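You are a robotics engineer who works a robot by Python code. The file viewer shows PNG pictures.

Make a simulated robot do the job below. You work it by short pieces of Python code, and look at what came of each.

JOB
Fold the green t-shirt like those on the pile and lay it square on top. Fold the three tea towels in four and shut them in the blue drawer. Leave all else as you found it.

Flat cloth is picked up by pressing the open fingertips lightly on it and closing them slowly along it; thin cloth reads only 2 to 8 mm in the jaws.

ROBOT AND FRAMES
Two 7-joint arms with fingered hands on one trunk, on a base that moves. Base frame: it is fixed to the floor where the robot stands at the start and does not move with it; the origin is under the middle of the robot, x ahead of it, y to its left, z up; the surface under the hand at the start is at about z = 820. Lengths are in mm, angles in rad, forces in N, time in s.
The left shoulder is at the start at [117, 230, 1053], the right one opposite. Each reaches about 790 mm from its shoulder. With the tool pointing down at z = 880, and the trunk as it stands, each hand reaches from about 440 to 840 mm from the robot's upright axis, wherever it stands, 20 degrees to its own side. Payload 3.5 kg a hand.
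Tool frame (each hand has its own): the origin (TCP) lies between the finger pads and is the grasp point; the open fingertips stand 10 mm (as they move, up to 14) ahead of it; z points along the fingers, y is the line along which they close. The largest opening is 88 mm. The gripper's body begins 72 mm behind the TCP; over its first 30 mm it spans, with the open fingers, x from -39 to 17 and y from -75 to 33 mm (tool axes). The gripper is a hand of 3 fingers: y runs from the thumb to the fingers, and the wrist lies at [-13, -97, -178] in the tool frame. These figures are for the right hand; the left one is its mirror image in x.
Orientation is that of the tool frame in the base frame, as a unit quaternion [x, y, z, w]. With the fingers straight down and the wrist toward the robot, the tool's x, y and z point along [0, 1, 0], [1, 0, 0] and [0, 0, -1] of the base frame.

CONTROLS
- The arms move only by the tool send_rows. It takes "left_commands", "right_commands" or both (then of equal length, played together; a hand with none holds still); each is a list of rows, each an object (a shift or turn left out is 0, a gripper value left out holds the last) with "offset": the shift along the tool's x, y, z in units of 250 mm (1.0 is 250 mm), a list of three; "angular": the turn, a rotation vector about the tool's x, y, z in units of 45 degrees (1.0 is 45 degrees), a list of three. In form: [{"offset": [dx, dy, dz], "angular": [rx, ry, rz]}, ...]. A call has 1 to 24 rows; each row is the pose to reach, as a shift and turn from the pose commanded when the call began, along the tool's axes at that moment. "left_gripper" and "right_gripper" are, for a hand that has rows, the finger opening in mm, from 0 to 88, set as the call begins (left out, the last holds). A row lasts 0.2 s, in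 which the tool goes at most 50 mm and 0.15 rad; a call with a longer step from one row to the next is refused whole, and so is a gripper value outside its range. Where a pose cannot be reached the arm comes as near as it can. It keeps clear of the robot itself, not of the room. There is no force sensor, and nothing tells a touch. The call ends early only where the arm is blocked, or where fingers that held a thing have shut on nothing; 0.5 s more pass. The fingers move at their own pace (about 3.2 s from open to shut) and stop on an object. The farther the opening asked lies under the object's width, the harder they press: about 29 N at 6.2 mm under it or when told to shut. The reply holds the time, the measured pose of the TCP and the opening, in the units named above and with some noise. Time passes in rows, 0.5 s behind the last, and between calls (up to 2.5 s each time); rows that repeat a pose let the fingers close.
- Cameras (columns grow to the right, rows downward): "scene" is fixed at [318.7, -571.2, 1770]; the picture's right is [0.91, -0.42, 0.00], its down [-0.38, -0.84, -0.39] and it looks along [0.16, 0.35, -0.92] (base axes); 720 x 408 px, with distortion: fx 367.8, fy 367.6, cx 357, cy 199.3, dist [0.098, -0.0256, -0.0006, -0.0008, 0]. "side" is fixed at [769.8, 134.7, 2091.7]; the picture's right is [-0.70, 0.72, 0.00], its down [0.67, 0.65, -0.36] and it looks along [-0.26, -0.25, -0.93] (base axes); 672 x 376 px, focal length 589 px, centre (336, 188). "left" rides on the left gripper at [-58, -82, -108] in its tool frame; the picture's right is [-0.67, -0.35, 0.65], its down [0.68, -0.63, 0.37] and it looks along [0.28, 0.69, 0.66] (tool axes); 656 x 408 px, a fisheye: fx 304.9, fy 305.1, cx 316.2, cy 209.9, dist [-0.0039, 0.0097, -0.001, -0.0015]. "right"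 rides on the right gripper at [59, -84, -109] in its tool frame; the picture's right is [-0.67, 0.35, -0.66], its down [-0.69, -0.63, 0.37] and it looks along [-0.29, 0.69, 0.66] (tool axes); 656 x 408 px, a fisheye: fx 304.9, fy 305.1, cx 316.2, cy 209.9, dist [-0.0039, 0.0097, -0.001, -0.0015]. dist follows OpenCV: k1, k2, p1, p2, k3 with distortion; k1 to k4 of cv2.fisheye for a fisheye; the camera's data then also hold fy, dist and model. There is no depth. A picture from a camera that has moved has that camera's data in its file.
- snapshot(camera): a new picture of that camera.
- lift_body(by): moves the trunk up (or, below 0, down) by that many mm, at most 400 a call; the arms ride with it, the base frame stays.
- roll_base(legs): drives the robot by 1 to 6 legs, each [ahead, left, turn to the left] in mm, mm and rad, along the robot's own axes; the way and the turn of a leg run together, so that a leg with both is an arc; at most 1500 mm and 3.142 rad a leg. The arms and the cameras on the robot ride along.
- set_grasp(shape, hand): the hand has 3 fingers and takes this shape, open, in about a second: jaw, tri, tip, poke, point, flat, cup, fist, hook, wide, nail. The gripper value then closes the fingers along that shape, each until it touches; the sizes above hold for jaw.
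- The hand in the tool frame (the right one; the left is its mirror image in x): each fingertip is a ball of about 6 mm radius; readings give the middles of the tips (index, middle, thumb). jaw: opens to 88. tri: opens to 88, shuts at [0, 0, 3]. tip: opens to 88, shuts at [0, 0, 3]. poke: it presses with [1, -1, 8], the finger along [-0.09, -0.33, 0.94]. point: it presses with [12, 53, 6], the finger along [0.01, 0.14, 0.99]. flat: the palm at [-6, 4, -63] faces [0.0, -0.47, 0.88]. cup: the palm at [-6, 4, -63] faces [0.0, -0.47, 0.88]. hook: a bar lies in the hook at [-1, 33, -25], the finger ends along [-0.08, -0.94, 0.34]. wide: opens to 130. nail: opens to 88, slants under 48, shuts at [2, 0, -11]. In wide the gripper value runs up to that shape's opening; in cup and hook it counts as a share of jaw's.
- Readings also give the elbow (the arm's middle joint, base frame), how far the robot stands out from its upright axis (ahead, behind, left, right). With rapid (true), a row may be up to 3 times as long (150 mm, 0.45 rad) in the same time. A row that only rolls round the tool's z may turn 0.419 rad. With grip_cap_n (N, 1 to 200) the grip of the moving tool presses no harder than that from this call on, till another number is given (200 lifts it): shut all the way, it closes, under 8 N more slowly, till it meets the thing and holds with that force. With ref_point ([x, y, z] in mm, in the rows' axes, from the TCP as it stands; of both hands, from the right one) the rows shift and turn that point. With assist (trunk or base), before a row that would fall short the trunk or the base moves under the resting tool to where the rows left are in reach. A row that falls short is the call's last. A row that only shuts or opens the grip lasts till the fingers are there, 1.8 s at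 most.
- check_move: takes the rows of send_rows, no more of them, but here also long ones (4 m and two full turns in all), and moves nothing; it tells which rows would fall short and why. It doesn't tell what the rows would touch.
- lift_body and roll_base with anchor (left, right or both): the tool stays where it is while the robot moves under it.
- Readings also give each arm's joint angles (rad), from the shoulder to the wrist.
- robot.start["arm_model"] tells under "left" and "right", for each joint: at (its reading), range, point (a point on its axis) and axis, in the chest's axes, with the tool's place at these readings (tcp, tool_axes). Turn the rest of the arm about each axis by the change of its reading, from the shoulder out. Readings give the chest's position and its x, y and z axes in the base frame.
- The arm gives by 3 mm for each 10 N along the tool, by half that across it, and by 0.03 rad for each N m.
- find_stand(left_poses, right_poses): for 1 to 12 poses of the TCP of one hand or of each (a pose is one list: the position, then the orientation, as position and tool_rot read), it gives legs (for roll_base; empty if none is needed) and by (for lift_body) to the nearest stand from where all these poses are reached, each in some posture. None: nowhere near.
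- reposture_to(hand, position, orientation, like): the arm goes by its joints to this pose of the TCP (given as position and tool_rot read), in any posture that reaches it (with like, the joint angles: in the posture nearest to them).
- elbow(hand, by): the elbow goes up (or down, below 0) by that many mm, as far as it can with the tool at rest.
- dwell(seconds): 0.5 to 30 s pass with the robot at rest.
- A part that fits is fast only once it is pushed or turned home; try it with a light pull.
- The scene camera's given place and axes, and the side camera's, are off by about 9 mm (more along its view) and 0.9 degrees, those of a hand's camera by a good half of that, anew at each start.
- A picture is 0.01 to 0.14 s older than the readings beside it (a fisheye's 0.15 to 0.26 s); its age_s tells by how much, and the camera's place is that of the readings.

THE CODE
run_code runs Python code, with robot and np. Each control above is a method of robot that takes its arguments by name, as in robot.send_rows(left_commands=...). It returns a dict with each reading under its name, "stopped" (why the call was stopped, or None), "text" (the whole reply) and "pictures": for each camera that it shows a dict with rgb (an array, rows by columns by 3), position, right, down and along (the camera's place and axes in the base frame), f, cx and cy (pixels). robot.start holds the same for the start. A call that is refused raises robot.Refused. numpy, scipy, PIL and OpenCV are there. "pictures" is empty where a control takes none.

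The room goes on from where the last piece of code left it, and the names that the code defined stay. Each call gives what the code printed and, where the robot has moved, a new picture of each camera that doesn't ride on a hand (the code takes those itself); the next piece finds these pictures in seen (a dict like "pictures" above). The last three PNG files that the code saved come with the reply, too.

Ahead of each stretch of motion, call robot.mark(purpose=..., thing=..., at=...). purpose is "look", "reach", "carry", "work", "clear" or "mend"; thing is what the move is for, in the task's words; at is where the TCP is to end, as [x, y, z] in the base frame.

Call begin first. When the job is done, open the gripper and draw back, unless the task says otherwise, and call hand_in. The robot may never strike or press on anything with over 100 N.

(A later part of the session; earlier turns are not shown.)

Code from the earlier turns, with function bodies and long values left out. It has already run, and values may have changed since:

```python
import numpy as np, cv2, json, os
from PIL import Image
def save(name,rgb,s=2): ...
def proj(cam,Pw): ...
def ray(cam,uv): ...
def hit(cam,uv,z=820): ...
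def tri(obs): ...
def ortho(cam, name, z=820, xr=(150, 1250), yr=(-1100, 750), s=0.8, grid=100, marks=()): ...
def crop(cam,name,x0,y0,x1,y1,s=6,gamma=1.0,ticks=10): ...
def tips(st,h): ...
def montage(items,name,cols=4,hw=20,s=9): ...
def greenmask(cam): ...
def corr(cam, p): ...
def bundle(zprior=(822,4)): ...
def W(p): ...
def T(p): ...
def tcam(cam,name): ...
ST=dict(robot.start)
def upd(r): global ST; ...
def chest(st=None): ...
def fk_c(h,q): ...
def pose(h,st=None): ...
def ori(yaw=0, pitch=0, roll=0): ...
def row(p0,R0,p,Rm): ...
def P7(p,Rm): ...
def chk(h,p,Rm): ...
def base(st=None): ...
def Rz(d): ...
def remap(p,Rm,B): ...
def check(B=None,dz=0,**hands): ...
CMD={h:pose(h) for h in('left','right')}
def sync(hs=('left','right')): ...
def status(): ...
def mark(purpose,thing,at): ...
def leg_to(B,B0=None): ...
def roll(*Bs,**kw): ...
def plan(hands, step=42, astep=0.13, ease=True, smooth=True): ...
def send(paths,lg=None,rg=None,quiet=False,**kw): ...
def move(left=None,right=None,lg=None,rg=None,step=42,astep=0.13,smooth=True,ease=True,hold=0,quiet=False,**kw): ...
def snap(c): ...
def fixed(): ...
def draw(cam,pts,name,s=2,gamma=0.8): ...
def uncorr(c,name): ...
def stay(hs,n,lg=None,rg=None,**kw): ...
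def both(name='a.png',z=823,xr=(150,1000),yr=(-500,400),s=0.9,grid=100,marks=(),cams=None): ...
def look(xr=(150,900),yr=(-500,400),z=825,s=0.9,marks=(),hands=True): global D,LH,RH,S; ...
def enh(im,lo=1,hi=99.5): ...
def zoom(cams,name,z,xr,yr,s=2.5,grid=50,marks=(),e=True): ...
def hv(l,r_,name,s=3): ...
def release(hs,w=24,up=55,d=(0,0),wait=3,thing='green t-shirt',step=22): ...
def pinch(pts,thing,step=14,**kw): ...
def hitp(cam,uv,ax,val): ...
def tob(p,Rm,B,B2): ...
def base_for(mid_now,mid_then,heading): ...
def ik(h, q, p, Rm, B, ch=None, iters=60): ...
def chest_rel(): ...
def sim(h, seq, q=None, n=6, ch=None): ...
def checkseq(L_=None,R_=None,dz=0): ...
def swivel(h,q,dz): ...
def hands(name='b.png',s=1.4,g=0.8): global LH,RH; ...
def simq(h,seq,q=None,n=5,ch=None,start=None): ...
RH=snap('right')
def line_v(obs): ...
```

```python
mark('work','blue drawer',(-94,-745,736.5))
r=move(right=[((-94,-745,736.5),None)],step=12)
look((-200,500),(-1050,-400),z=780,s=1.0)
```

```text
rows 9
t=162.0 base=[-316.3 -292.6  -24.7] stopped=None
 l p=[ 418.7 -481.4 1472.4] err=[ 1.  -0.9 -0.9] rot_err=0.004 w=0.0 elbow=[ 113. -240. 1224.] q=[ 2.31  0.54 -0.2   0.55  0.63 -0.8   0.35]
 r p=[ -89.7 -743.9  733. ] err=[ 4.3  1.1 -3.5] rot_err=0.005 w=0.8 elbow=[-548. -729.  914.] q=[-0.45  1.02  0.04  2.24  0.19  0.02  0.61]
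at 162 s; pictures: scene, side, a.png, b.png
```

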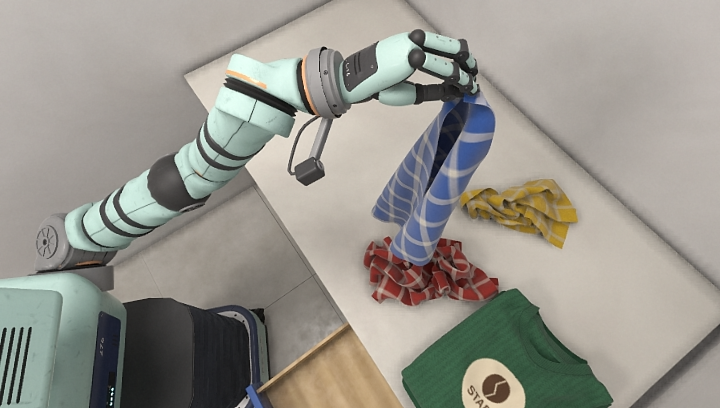

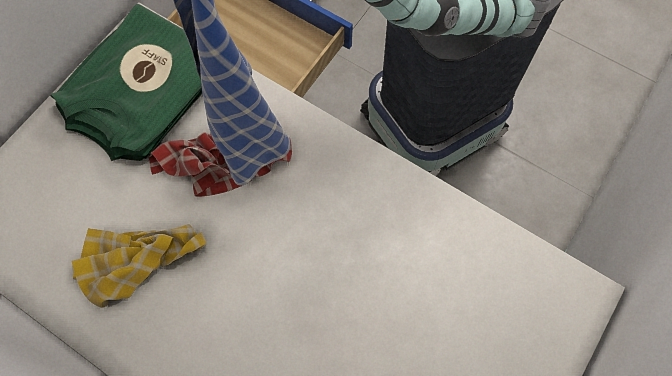

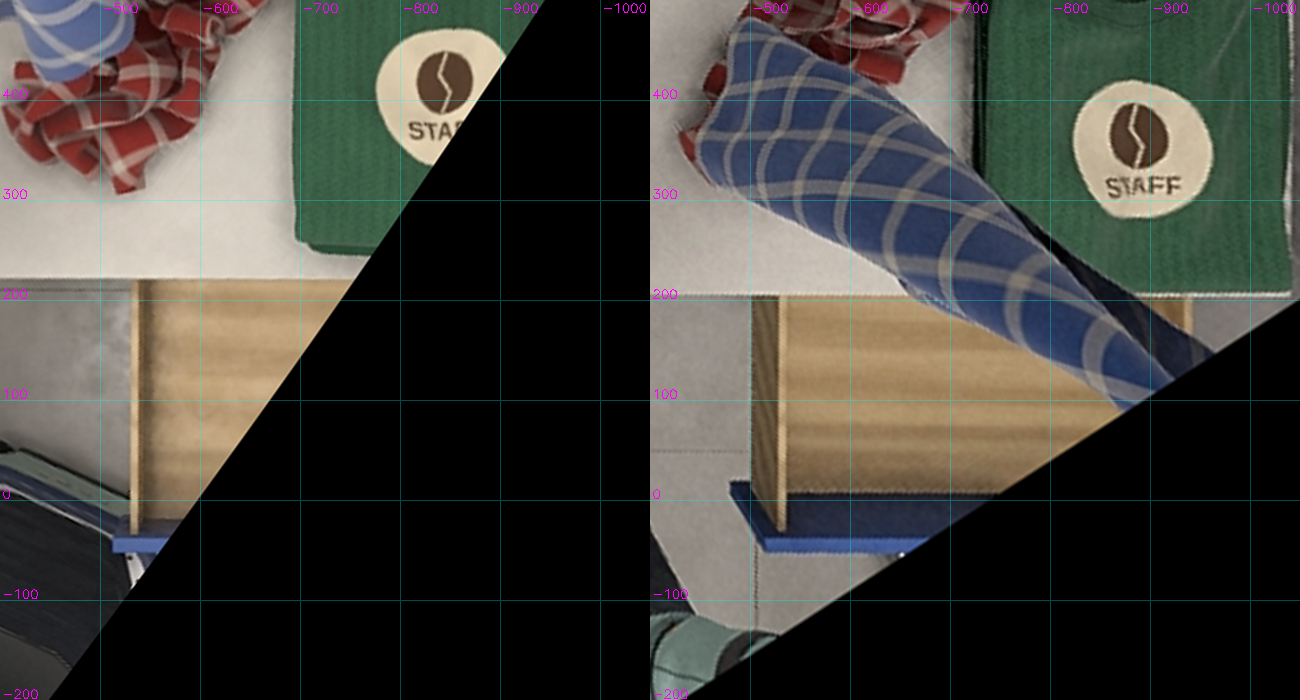

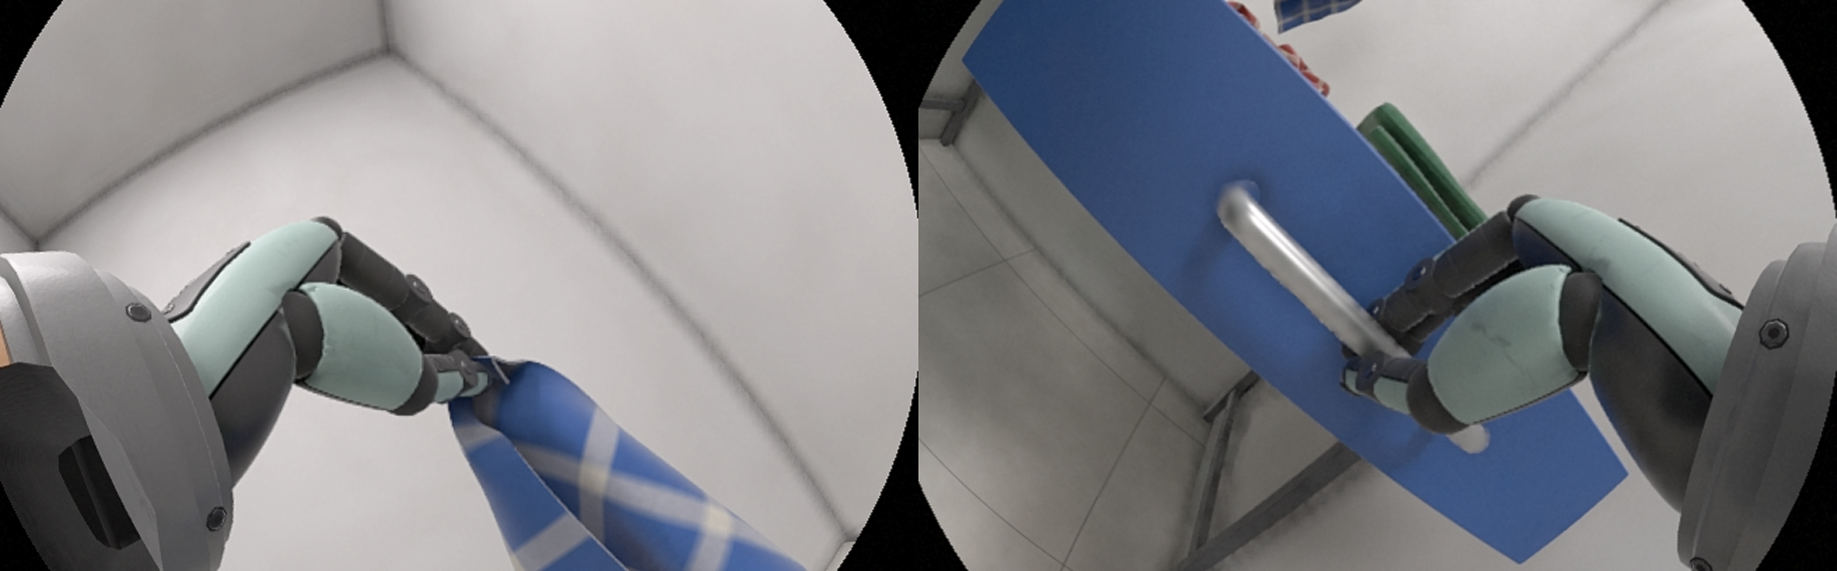

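```python
S,D=fixed(); RH=snap('right')
a=crop(S,None,350,70,520,290,4,0.8); b=crop(D,None,160,0,320,220,4,0.7)
Image.fromarray(np.hstack([a,b])).save('a.png')
crop(RH,'b.png',220,0,360,70,6,0.7)
```

```text
at 162 s; pictures: a.png, b.png
```

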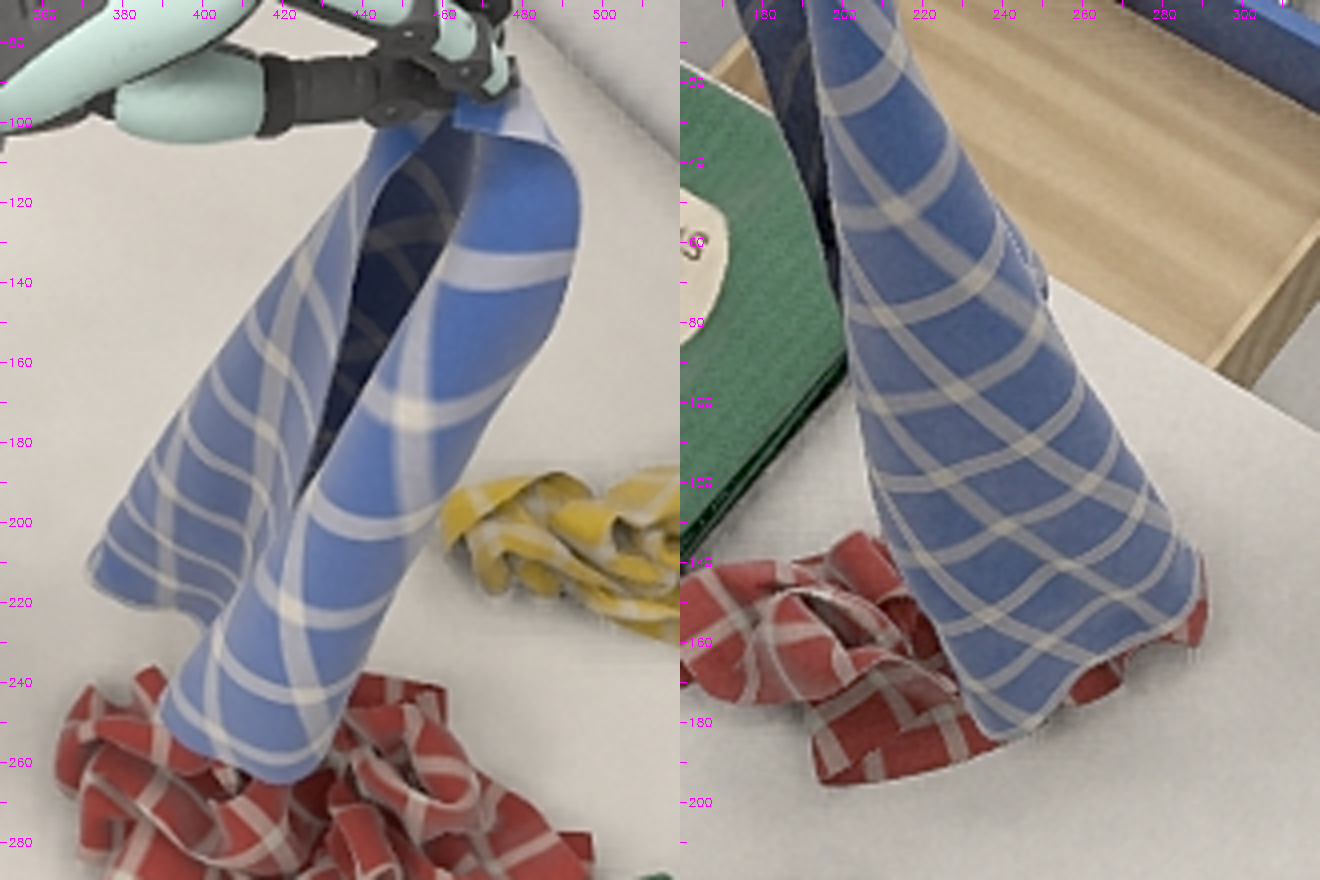

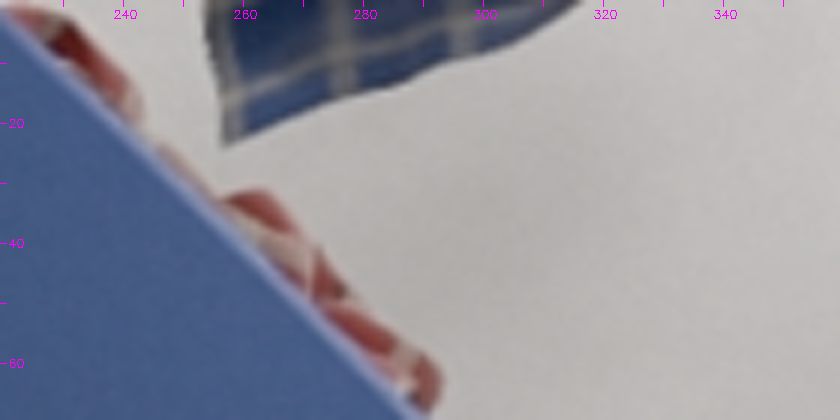

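```python
P0=CMD['left'][0]
def onsph(cam,uv,P,r):
    d=ray(cam,uv);o=np.asarray(cam['position'])-P;b=o@d;c=o@o-r*r;return P+o+d*(-b+np.sqrt(b*b-c))
for uv,r in [((389,249),487),((398,257),488),((410,264),492),((421,265),497),((430,258),503),((372,213),560),((400,228),410),((420,196),300)]:
    p=onsph(S,uv,P0,r);print(uv,p.round(0),proj(D,p).round(0),proj(RH,p).round(0))
print(tri([(D,(240,184)),(S,(430,256))]))
print(tri([(RH,(256,24)),(S,(372,213))]),tri([(RH,(256,24)),(D,(287,150))]))
for j in robot.start['arm_model']['right']['joints'] if isinstance(robot.start['arm_model']['right'],dict) and 'joints' in robot.start['arm_model']['right'] else [robot.start['arm_model']['right']]: print(j)
```

```text
(389, 249) [ 372. -482.  988.] [258. 111.] [290. -22.]
(398, 257) [ 377. -507.  988.] [248. 107.] [298. -13.]
(410, 264) [ 389. -533.  985.] [235. 106.] [305.  -1.]
(421, 265) [ 407. -547.  981.] [224. 110.] [308.   8.]
(430, 258) [ 434. -546.  975.] [218. 121.] [304.  13.]
(372, 213) [ 406. -377.  923.] [292. 161.] [233. -26.]
(400, 228) [ 398. -474. 1064.] [249. 105.] [314. -37.]
(420, 196) [ 430. -471. 1174.] [231.  89.] [346. -55.]
(array([ 486.64316586, -511.16833477,  766.76523004]), [17.42993505710393, 17.429935057103947])
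(array([ 429.03782943, -432.05896288,  897.17457274]), [63.09756712174036, 63.09756712174024]) (array([ 378.32056147, -466.66876947,  863.68100252]), [44.05703391815679, 44.057033918156606])
{'at': [0.52971, 1.76418, 0.32899, 2.37836, 2.09405, -1.74254, 1.5406], 'range': [[-1.15192, 2.96706], [-0.40143, 2.56563], [-2.56563, 2.56563], [0.03491, 2.51327], [-2.86234, 2.86234], [-2.86234, 2.86234], [-3.00197, 3.00197]], 'point': [[35.9, -172.0, 0.5], [45.9, -238.6, 3.3], [50.7, -326.8, 22.0], [80.6, -527.2, 86.9], [133.0, -466.1, 139.1], [213.1, -303.2, 208.6], [257.6, -303.2, 176.2]], 'axis': [[-0.0014, -0.9551, 0.2964], [-0.8612, -0.1495, -0.4857], [0.0527, -0.9769, 0.2073], [-0.7567, 0.0964, 0.6466], [0.4124, 0.8379, 0.3577], [0.9142, -0.0257, 0.4044], [0.8078, -0.0005, -0.5894]], 'slides': [False, False, False, False, False, False, False], 'tcp': [357.5, -290.6, 66.5], 'tool_axes': [[-0.0001, 1.0, -0.0009], [0.9569, 0.0004, 0.2905], [0.2905, -0.0008, -0.9569]]}
at 162 s; pictures: none, as the robot has not moved
```

```python
B=base()
path=[((-116,-745,768),ori(0,38)),((-85,-745,830),ori(0,36)),((40,-720,920),ori(10,36)),((150,-660,1010),ori(25,38))]
sim('right',[(B,p,R) for p,R in path])
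print(check(right=path))
```

```text
r [-116 -745  768] e=0 elbow [-571. -722.  955.] v -727..-722 zmin 926 wrist [-307. -756.  848.] [-0.64  1.06  0.21  2.32  0.21  0.08  0.63]
r [ -85 -745  830] e=0 elbow [-551. -756.  988.] v -756..-727 zmin 960 wrist [-273. -756.  917.] [-0.64  1.21  0.4   2.45  0.39 -0.15  0.81]
r [  40 -720  920] e=0 elbow [-416. -839. 1057.] v -839..-775 zmin 993 wrist [-143. -764. 1007.] [ 0.12  1.68  0.03  2.33  0.64 -0.26  1.08]
r [ 150 -660 1010] e=0 elbow [-287. -853. 1086.] v -854..-844 zmin 1070 wrist [ -18. -751. 1091.] [ 1.46  1.52 -1.02  2.05  1.7  -0.31  0.18]
every row is in reach
at 162 s; pictures: scene, side
```

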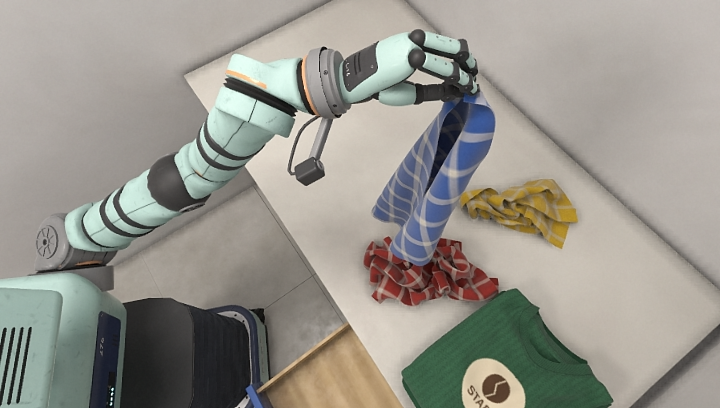

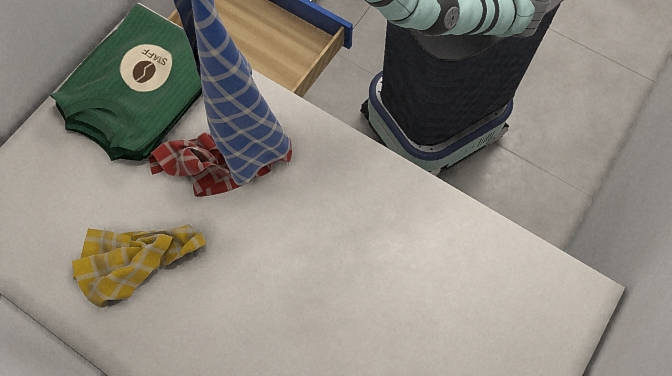

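```python
mark('clear','blue drawer',(150,-660,1010))
send({'right':[(np.array([-92,-745,736.]),CMD['right'][1])]*6},rg=44,quiet=True)
move(right=path[:3],step=40,quiet=True)
RHa=snap('right')
mark('reach','blue tea towel',(150,-660,1010))
move(right=path[3:],step=40)
S,D=fixed();hands()
crop(RH,'a.png',100,0,420,330,3.5,0.7)
Image.fromarray(cv2.resize((255*(np.asarray(RHa['rgb'])/255.)**0.7).astype(np.uint8),None,fx=1.6,fy=1.6,interpolation=cv2.INTER_CUBIC)).save('c.png')
```

```text
rows 5
t=167.8 base=[-316.3 -292.6  -24.7] stopped=None
 l p=[ 416.4 -481.4 1473.8] err=[-1.3 -1.   0.5] rot_err=0.002 w=0.0 elbow=[ 113. -240. 1224.] q=[ 2.31  0.54 -0.2   0.55  0.63 -0.8   0.35]
 r p=[ 148.7 -660.1 1009.9] err=[-1.3 -0.1 -0.1] rot_err=0.005 w=44.1 elbow=[-285. -854. 1071.] q=[ 1.38  1.48 -0.89  2.05  1.66 -0.38  0.23]
at 168 s; pictures: scene, side, b.png, a.png, c.png
```

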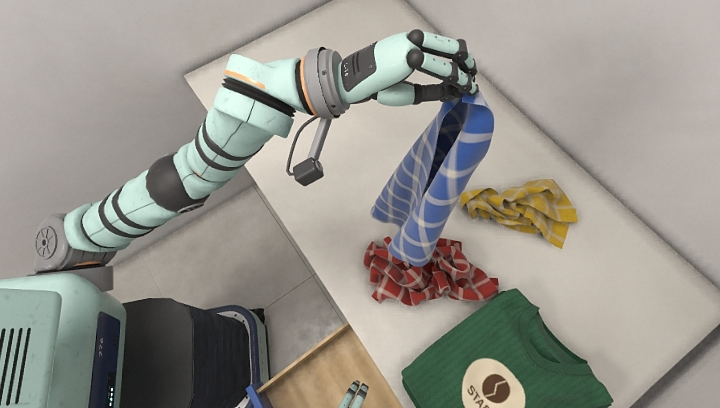

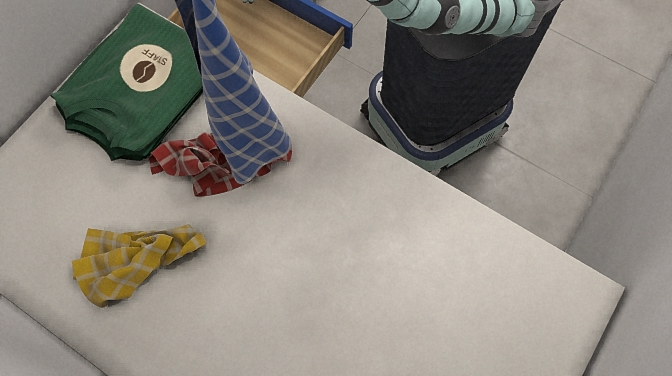

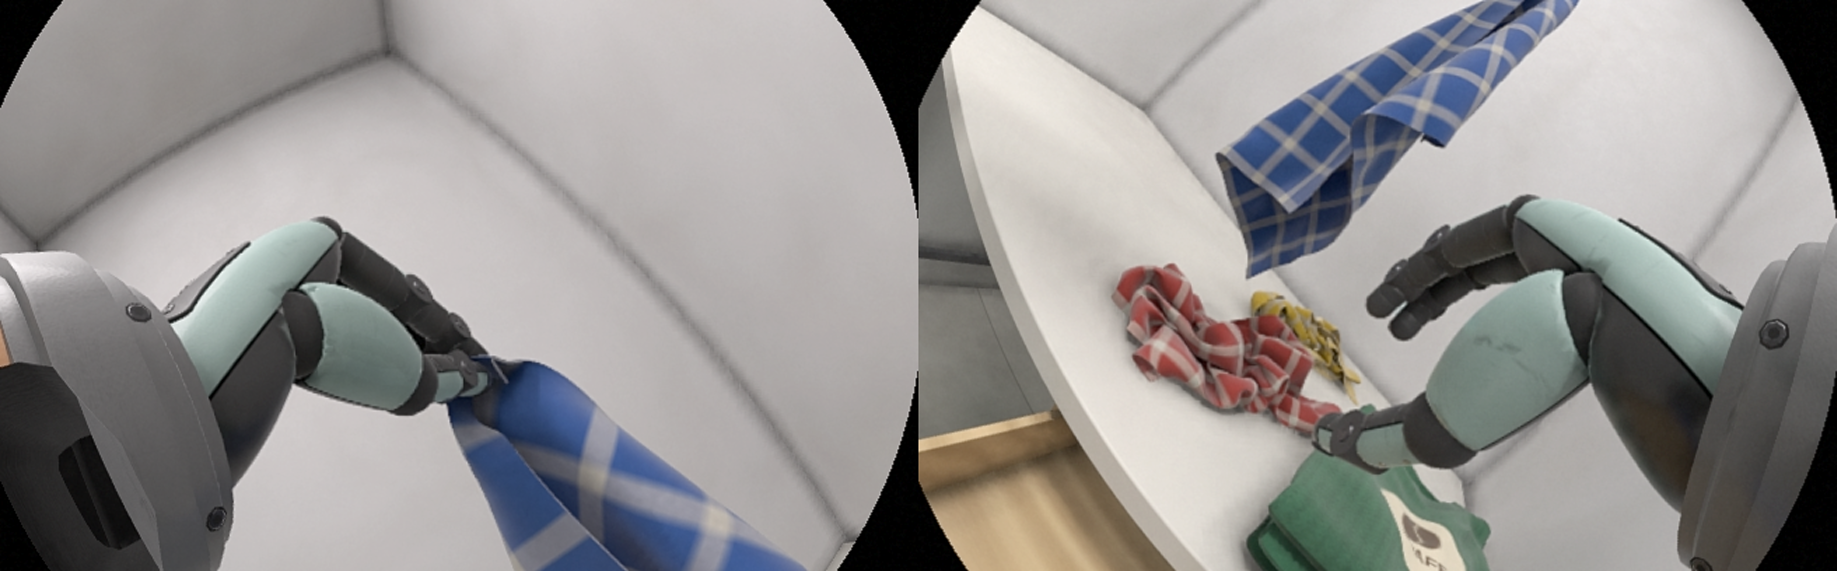

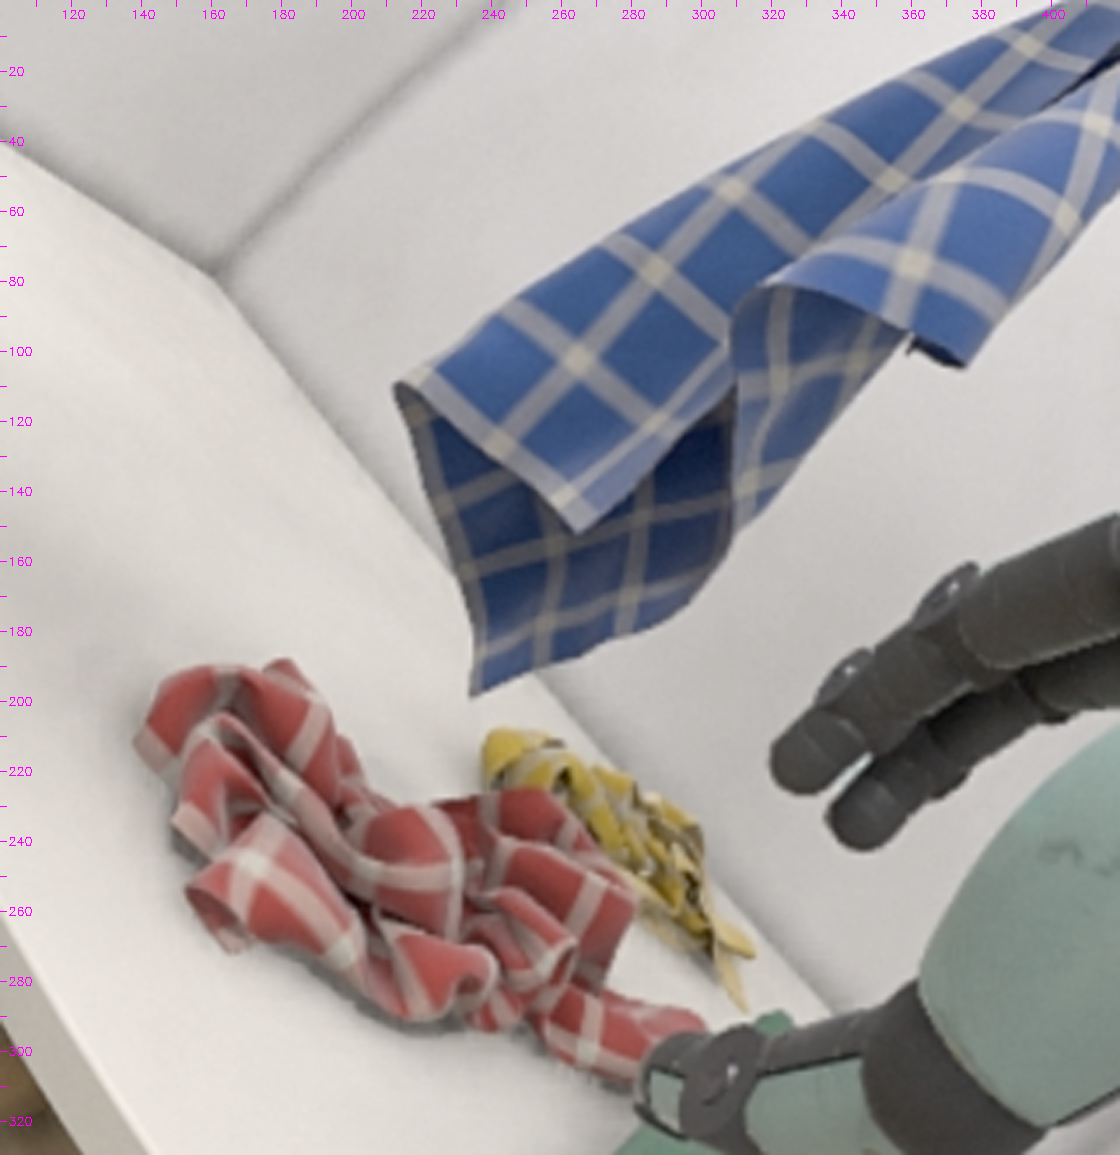

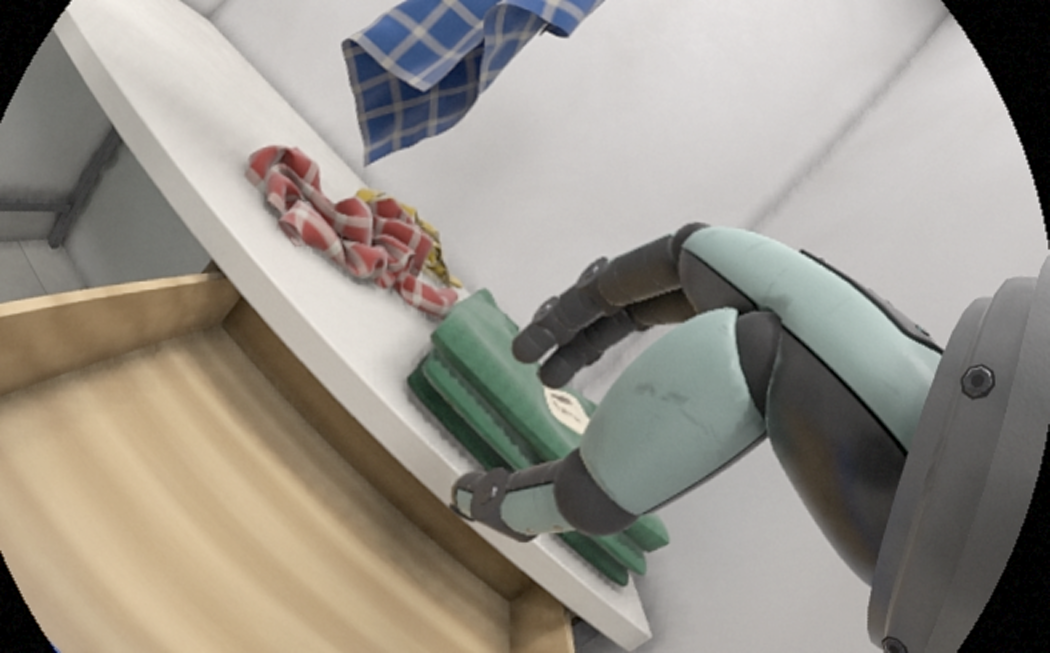

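```python
for nm,obs in dict(corner=[(RH,(265.5,151.5)),(RHa,(265,57))],fold=[(RH,(212,110)),(RHa,(214.4,26.9)),(S,(372,213))],diag=[(RH,(234,198)),(RHa,(228.5,103))],short=[(RH,(360,101)),(RHa,(340,21))]).items():
    p,e=tri(obs);print(nm,p.round(0),np.round(e,1),'r',np.linalg.norm(p-P0).round(0),proj(S,p).round(0),proj(D,p).round(0))
def sph2(cam,uv,P,r):
    d=ray(cam,uv);o=np.asarray(cam['position'])-P;b=o@d;c=o@o-r*r;s=np.sqrt(max(b*b-c,0));return (P+o+d*(-b-s)).round(0),(P+o+d*(-b+s)).round(0)
print(sph2(RH,(265.5,151.5),P0,487))
# drawer
for uv in [(224/1.6,326/1.6),(512/1.6,600/1.6)]:
    print([hit(RHa,uv,z).round(0) for z in (700,710,720)])
print(hit(RHa,(225/1.6,275/1.6),780),hit(RHa,(572/1.6,620/1.6),780),hit(RHa,(572/1.6,650/1.6),780),hit(RHa,(556/1.6,650/1.6),780))
crop(S,'a.png',350,150,470,280,7,0.8)
```

```text
corner [ 394. -499. 1004.] [0.3 0.3] r 470.0 [403. 247.] [244. 112.]
fold [ 390. -392.  984.] [3.6 2.6 3.2] r 498.0 [371. 212.] [289. 140.]
diag [ 500. -477.  898.] [1.2 1.2] r 581.0 [427. 227.] [231. 176.]
short [ 444. -523. 1158.] [0. 0.] r 319.0 [445. 218.] [205.  86.]
(array([ 269., -552., 1015.]), array([ 502., -454.,  994.]))
[array([ 327., -536.,  700.]), array([ 310., -542.,  710.]), array([ 294., -547.,  720.])]
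[array([ 329., -957.,  700.]), array([ 313., -946.,  710.]), array([ 296., -935.,  720.])]
[ 245.2384012 -537.4181753  780.       ] [ 228.91345712 -947.20928962  780.        ] [ 186.42999639 -940.32933526  780.        ] [ 172.57539233 -918.72351922  780.        ]
at 168 s; pictures: a.png
```

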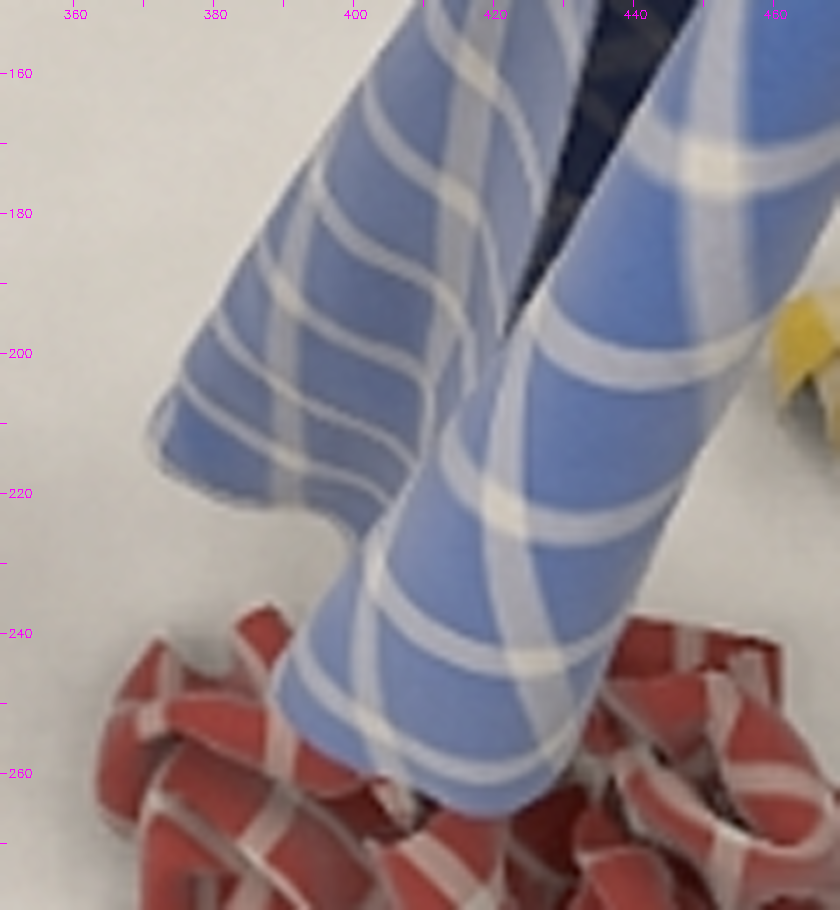

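```python
def match(camA,uvA,camB,poly):
    poly=np.array(poly,float);best=None
    for i in range(len(poly)-1):
        for t in np.linspace(0,1,41):
            uv=poly[i]*(1-t)+poly[i+1]*t;p,e=tri([(camA,uvA),(camB,tuple(uv))])
            if best is None or e[0]<best[0]: best=(e[0],p,uv)
    return round(best[0],1),best[1].round(0),best[2].round(0)
hem=[(212,110),(228,120),(242,131),(254,141),(265.5,151.5)]
for uv in [(374,217),(381,220.5),(390,222),(396,223),(399.5,227)]:
    print(uv,match(S,uv,RH,hem))
# stripe crossings
print(tri([(S,(391,216)),(RH,(242,127))]),tri([(S,(389.5,204)),(RH,(265,103))]),tri([(S,(391,192)),(RH,(287,78))]))
# far long edge (side cam vs hand cam)
far=[(234,198),(260,188),(285,178),(300,167),(309,152),(309,120),(309,93),(316,82),(327,81),(345,86),(361,95),(376,104)]
for uv in [(236,183),(225,160),(212,130),(208,110),(245,183),(260,171),(275,162),(286,152)]:
    print(uv,match(D,uv,RH,far))
for uv in [(389,249),(398,257),(410,264),(421,265),(430,258)]:
    print(uv,match(S,uv,RH,far))
crop(RH,'a.png',200,70,330,210,8,0.6)
```

```text
(374, 217) (0.1, array([ 388., -407.,  991.]), array([220., 115.]))
(381, 220.5) (0.0, array([ 395., -423.,  995.]), array([229., 121.]))
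(390, 222) (0.1, array([ 408., -437.,  997.]), array([240., 129.]))
(396, 223) (0.0, array([ 417., -447.,  998.]), array([246., 134.]))
(399.5, 227) (0.0, array([ 417., -459.,  999.]), array([251., 139.]))
(array([ 417.72572762, -430.35520648, 1000.63170759]), [1.9087960985577075, 1.9087960985577284]) (array([ 418.44219176, -423.52706926, 1051.48601479]), [5.598076253928627, 5.5980762539284274]) (array([ 419.7179682 , -418.19821671, 1102.8292896 ]), [4.0612109716079265, 4.061210971607917])
(236, 183) (6.0, array([ 509., -466.,  893.]), array([234., 198.]))
(225, 160) (0.0, array([ 541., -404., 1155.]), array([317.,  82.]))
(212, 130) (0.0, array([ 466., -527., 1010.]), array([294., 171.]))
(208, 110) (0.0, array([ 485., -480., 1173.]), array([349.,  88.]))
(245, 183) (15.5, array([ 501., -459.,  892.]), array([234., 198.]))
(260, 171) (28.4, array([ 466., -458.,  898.]), array([234., 198.]))
(275, 162) (41.8, array([ 507., -374., 1142.]), array([316.,  82.]))
(286, 152) (49.4, array([ 482., -378., 1137.]), array([316.,  82.]))
(389, 249) (0.0, array([ 348., -501., 1097.]), array([310.,  92.]))
(398, 257) (0.1, array([ 356., -519., 1078.]), array([309., 115.]))
(410, 264) (0.0, array([ 394., -530.,  961.]), array([257., 189.]))
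(421, 265) (0.0, array([ 363., -561., 1147.]), array([373., 102.]))
(430, 258) (0.5, array([ 381., -561., 1153.]), array([376., 104.]))
at 168 s; pictures: a.png
```

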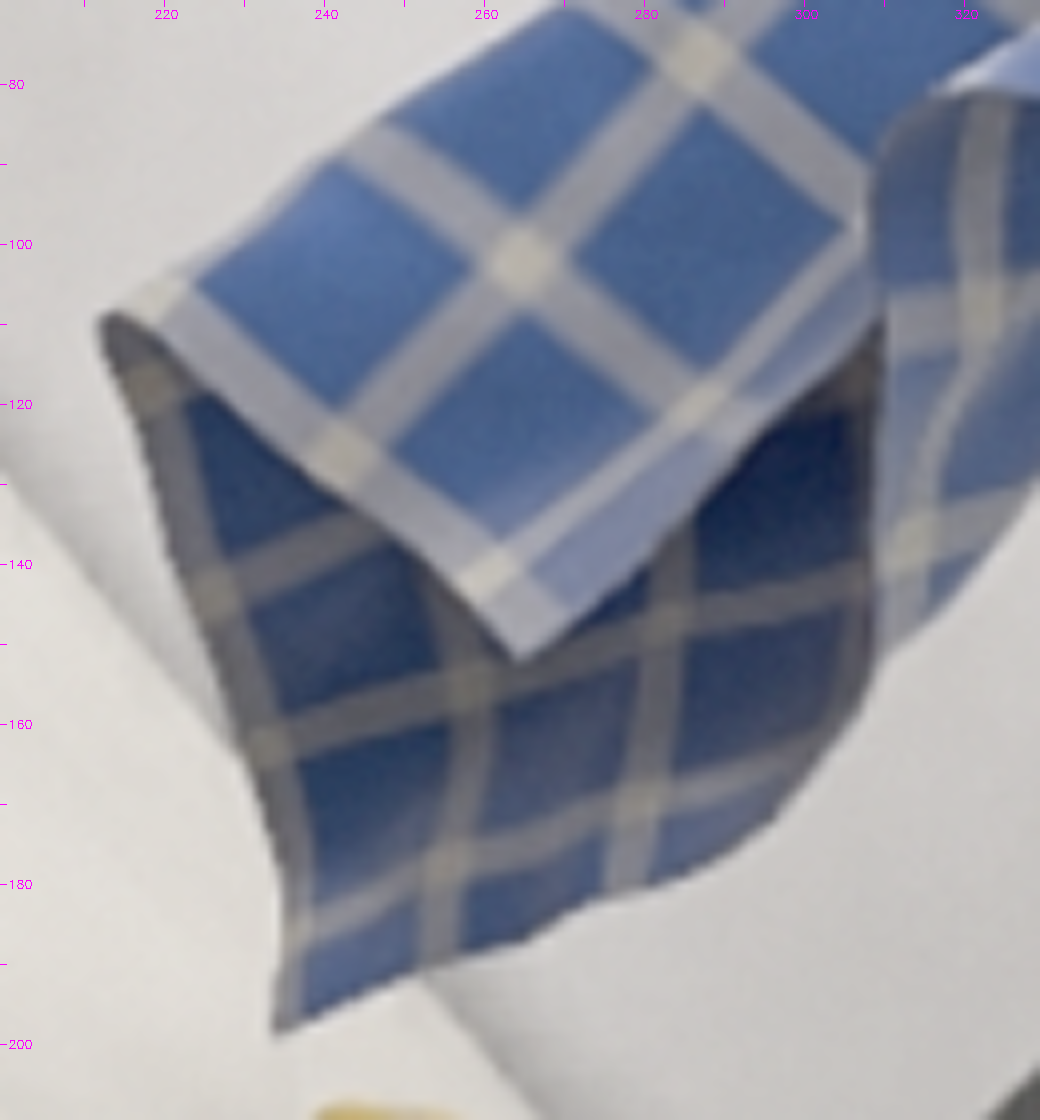

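```python
def hs(az,el=0,sgn=1):
    a,e=np.radians([az,el]);z=np.array([np.cos(a)*np.cos(e),np.sin(a)*np.cos(e),np.sin(e)]);y=sgn*np.array([np.sin(a),-np.cos(a),0])
    return np.stack([np.cross(y,z),y,z],1)
B=base()
for el in (10,22):
    Rg=hs(58,el);Pg=np.array([402,-486,1019.]);Pre=Pg-75*Rg[:,2]
    sim('right',[(B,Pre,Rg),(B,Pg,Rg)],n=10)
    print(check(right=[(Pre,Rg),(Pg,Rg)]))
```

```text
r [ 363. -549. 1006.] e=0 elbow [ -87. -739.  955.] v -853..-739 zmin 955 wrist [ 184. -645.  963.] [ 1.43  0.61 -0.97  1.26  1.94  0.12  0.9 ]
r [ 402. -486. 1019.] e=0 elbow [ -45. -685.  976.] v -735..-685 zmin 958 wrist [ 223. -582.  976.] [ 1.57  0.42 -1.05  1.04  1.98  0.17  0.86]
every row is in reach
r [ 365. -545.  991.] e=0 elbow [ -89. -653.  861.] v -853..-653 zmin 861 wrist [ 193. -630.  913.] [ 1.16  0.22 -0.36  1.13  2.35 -0.22  0.14]
r [ 402. -486. 1019.] e=0 elbow [ -52. -604.  894.] v -649..-604 zmin 864 wrist [ 230. -571.  941.] [ 1.31  0.05 -0.3   0.93  2.32 -0.2   0.04]
every row is in reach
at 168 s; pictures: scene, side
```

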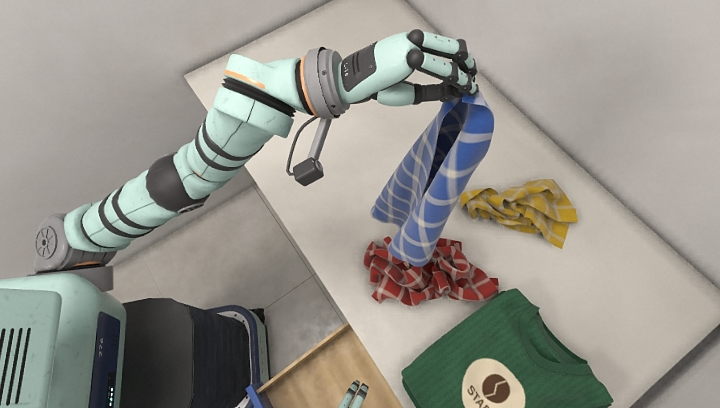

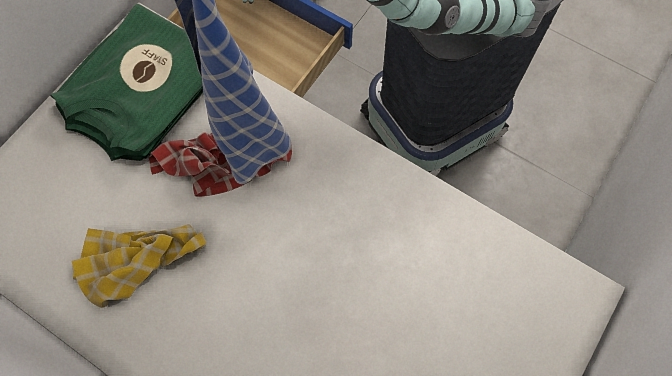

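```python
Rg=hs(58,14);Pg=np.array([402,-486,1018.]);Pre=Pg-75*Rg[:,2]
sim('right',[(B,Pre,Rg),(B,Pg,Rg)],n=10)
mark('reach','blue tea towel',Pg)
move(right=[(Pre,Rg)],rg=38)
RHb=RH;S,D=fixed();hands()
crop(RH,'a.png',120,100,420,380,3.5,0.7)
```

```text
r [ 363. -548. 1000.] e=0 elbow [ -90. -708.  903.] v -853..-708 zmin 903 wrist [ 186. -641.  945.] [ 1.27  0.45 -0.67  1.22  2.11 -0.04  0.55]
r [ 402. -486. 1018.] e=0 elbow [ -50. -654.  926.] v -704..-654 zmin 906 wrist [ 225. -579.  963.] [ 1.41  0.27 -0.67  1.01  2.07 -0.01  0.52]
rows 15
t=171.8 base=[-316.3 -292.6  -24.7] stopped=None
 l p=[ 417.4 -480.3 1473.5] err=[-0.3  0.2  0.2] rot_err=0.002 w=0.0 elbow=[ 113. -240. 1224.] q=[ 2.31  0.54 -0.2   0.55  0.63 -0.8   0.35]
 r p=[ 363.9 -546.7  998.3] err=[ 0.4  1.  -1.6] rot_err=0.005 w=39.0 elbow=[ -88. -706.  905.] q=[ 1.28  0.44 -0.67  1.21  2.05 -0.04  0.6 ]
at 172 s; pictures: scene, side, b.png, a.png
```

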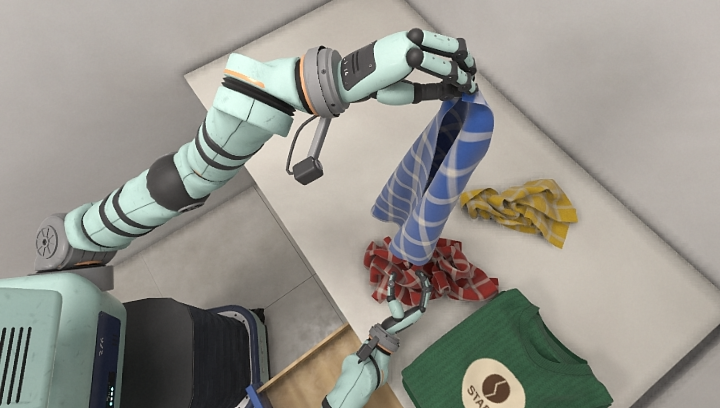

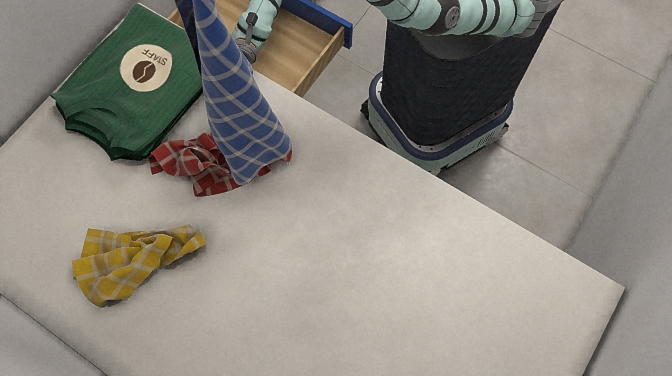

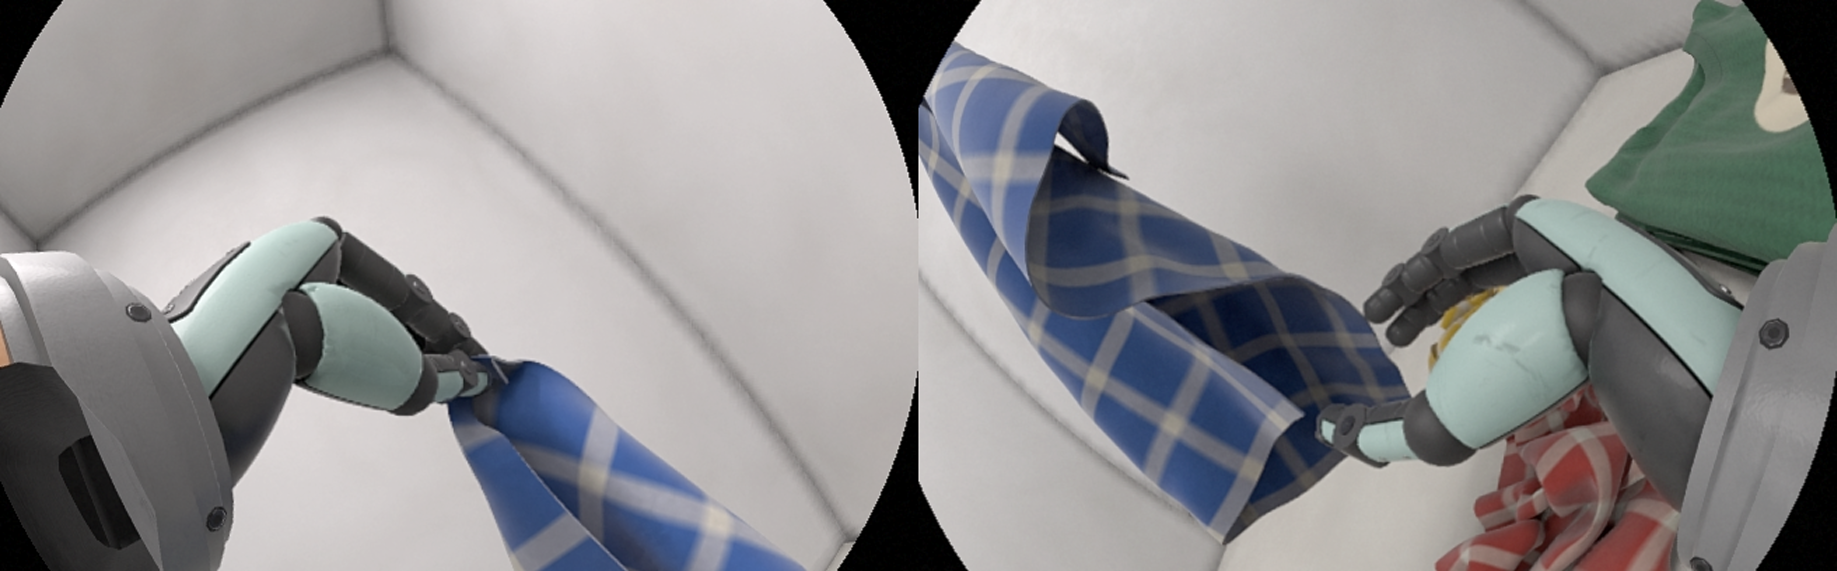

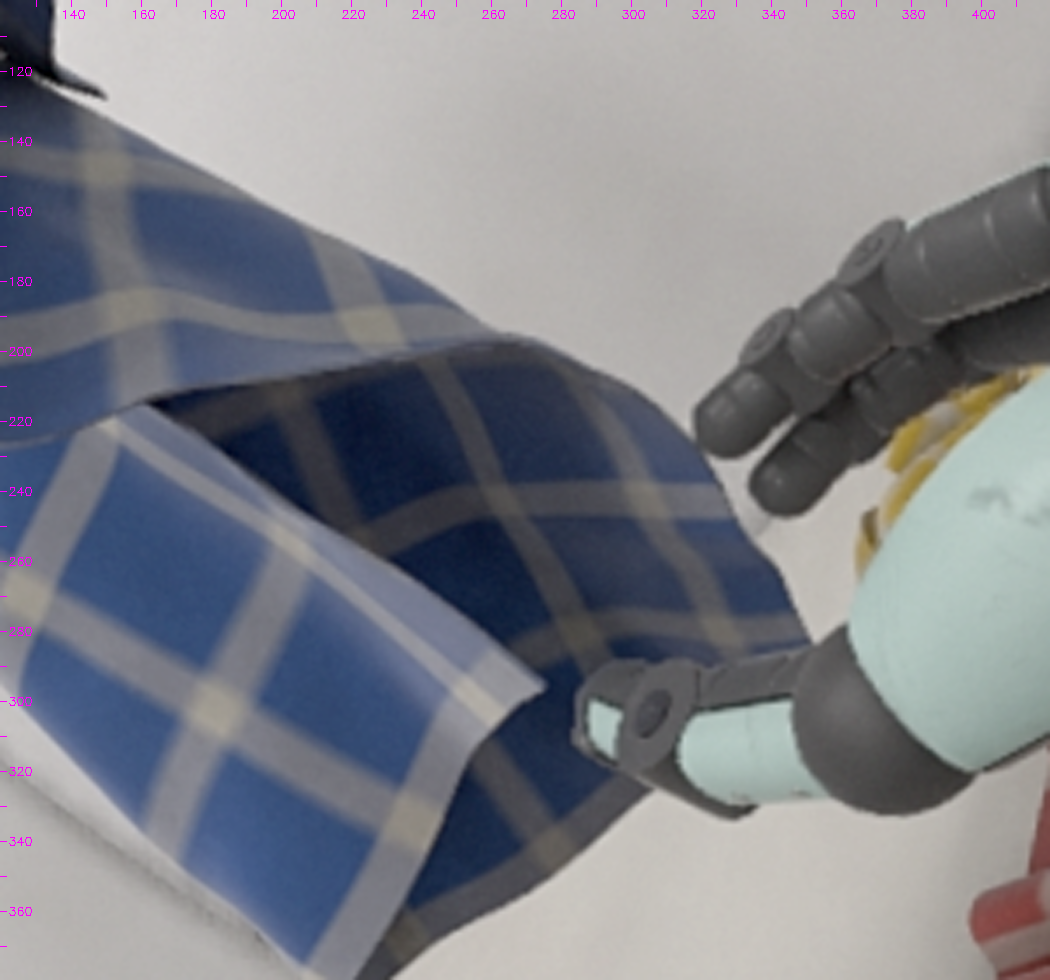

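```python
def intool(p,P=Pg,Rm=Rg): return (Rm.T@(np.asarray(p)-P)).round(0)
for nm,obs in dict(corner=[(RH,(275,295.5)),(RHb,(265.5,151.5))],cross1=[(RH,(256,298)),(RHb,(261,142))],cross2=[(RH,(202,255)),(RHb,(286,120))],cross3=[(RH,(236,338)),(RHb,(242,127))],cross4=[(RH,(182,301)),(RHb,(264.5,102))]).items():
    p,e=tri(obs);print(nm,p.round(0),np.round(e,1),'tool',intool(p))
for uv in [(140,223),(165,213),(200,206),(230,201),(262,196),(300,211),(322,235)]:
    m=match(RH,uv,RHb,far);print(uv,m,intool(m[1]))
for uv in [(200,237),(240,268)]:
    m=match(RH,uv,RHb,[(265.5,151.5),(283,135),(309,108)]);print(uv,m,intool(m[1]))
```

```text
corner [ 385. -504. 1003.] [1.6 1.6] tool [ -8.  -5. -27.]
cross1 [ 418. -474. 1006.] [0.6 0.6] tool [-16.   7.  15.]
cross2 [ 429. -471. 1056.] [0.3 0.3] tool [30. 15. 36.]
cross3 [ 408. -438. 1001.] [0.6 0.6] tool [-27. -21.  38.]
cross4 [ 424. -425. 1051.] [0.3 0.3] tool [ 17. -14.  70.]
(140, 223) (0.0, array([ 246., -590., 1038.]), array([306., 158.])) [  61.  -77. -161.]
(165, 213) (0.0, array([ 600., -379., 1154.]), array([313.,  87.])) [ 85. 111. 223.]
(200, 206) (0.0, array([ 346., -544., 1058.]), array([309., 137.])) [ 58. -17. -67.]
(230, 201) (0.0, array([ 378., -541., 1052.]), array([309., 145.])) [ 47.   9. -49.]
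(262, 196) (0.0, array([ -79., -698., 1017.]), array([332.,  82.])) [ 104. -296. -422.]
(300, 211) (1.0, array([  41., -652., 1049.]), array([376., 104.])) [ 110. -218. -315.]
(322, 235) (1.4, array([ 410., -543.,  998.]), array([285., 178.])) [ -9.  37. -48.]
(200, 237) (0.3, array([ 422., -487., 1063.]), array([295., 122.])) [41. 17. 20.]
(240, 268) (0.0, array([ 406., -494., 1027.]), array([278., 140.])) [10.  8. -2.]
at 172 s; pictures: none, as the robot has not moved
```

```python
pairs=[((160,213),(309,110)),((228,201),(309,141)),((277,200),(302,163)),((325,241),(278,180)),((347,280),(250,190))]
for a,b in pairs:
    p,e=tri([(RH,a),(RHb,b)]);print(a,p.round(0),np.round(e,1),intool(p),proj(D,p).round(0),proj(S,p).round(0))
sil=[(236,183),(228,165),(222,152),(215,137),(210,120),(207,100)]
for uv in [(230,201),(262,196),(300,211),(322,235),(347,280)]:
    m=match(RH,uv,D,sil);print(uv,m,intool(m[1]))
```

```text
(160, 213) [ 389. -502. 1087.] [1.3 1.3] [71. -2. -3.] [238.  89.] [407. 238.]
(228, 201) [ 410. -527. 1057.] [0.4 0.4] [ 46.  28. -20.] [224.  98.] [421. 247.]
(277, 200) [ 303. -576. 1032.] [2. 2.] [  45.  -36. -122.] [239.  55.] [392. 303.]
(325, 241) [ 466. -522.  982.] [2.4 2.4] [-36.  73.  -5.] [217. 137.] [435. 240.]
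(347, 280) [ 522. -481.  924.] [2.7 2.7] [-108.   99.   43.] [221. 178.] [437. 220.]
(230, 201) (0.1, array([ 481., -500., 1066.]), array([213., 130.])) [39. 74. 41.]
(262, 196) (0.0, array([ 462., -526., 1044.]), array([210., 121.])) [26. 72.  4.]
(300, 211) (0.1, array([ 457., -536., 1013.]), array([211., 124.])) [ -2.  73. -14.]
(322, 235) (0.1, array([ 466., -527.,  987.]), array([214., 135.])) [-30.  76.  -8.]
(347, 280) (0.0, array([ 483., -500.,  938.]), array([224., 157.])) [-85.  76.  11.]
at 172 s; pictures: none, as the robot has not moved
```

```python
Pg2=Pg+Rg@np.array([3,4,7.])
mark('reach','blue tea towel',Pg2)
move(right=[(Pg2,Rg)],step=25)
RHc=RH;S,D=fixed();hands()
crop(RH,'a.png',180,130,420,380,4,0.7)
```

```text
rows 5
t=173.9 base=[-316.3 -292.6  -24.7] stopped=None
 l p=[ 417.8 -479.9 1473.5] err=[0.1 0.6 0.2] rot_err=0.002 w=0.0 elbow=[ 113. -240. 1224.] q=[ 2.31  0.54 -0.2   0.55  0.63 -0.8   0.35]
 r p=[ 408.8 -483.2 1022.6] err=[ 0.2 -0.2 -0. ] rot_err=0.006 w=39.0 elbow=[ -45. -639.  928.] q=[ 1.42  0.21 -0.58  0.95  1.99 -0.07  0.55]
at 174 s; pictures: scene, side, b.png, a.png
```

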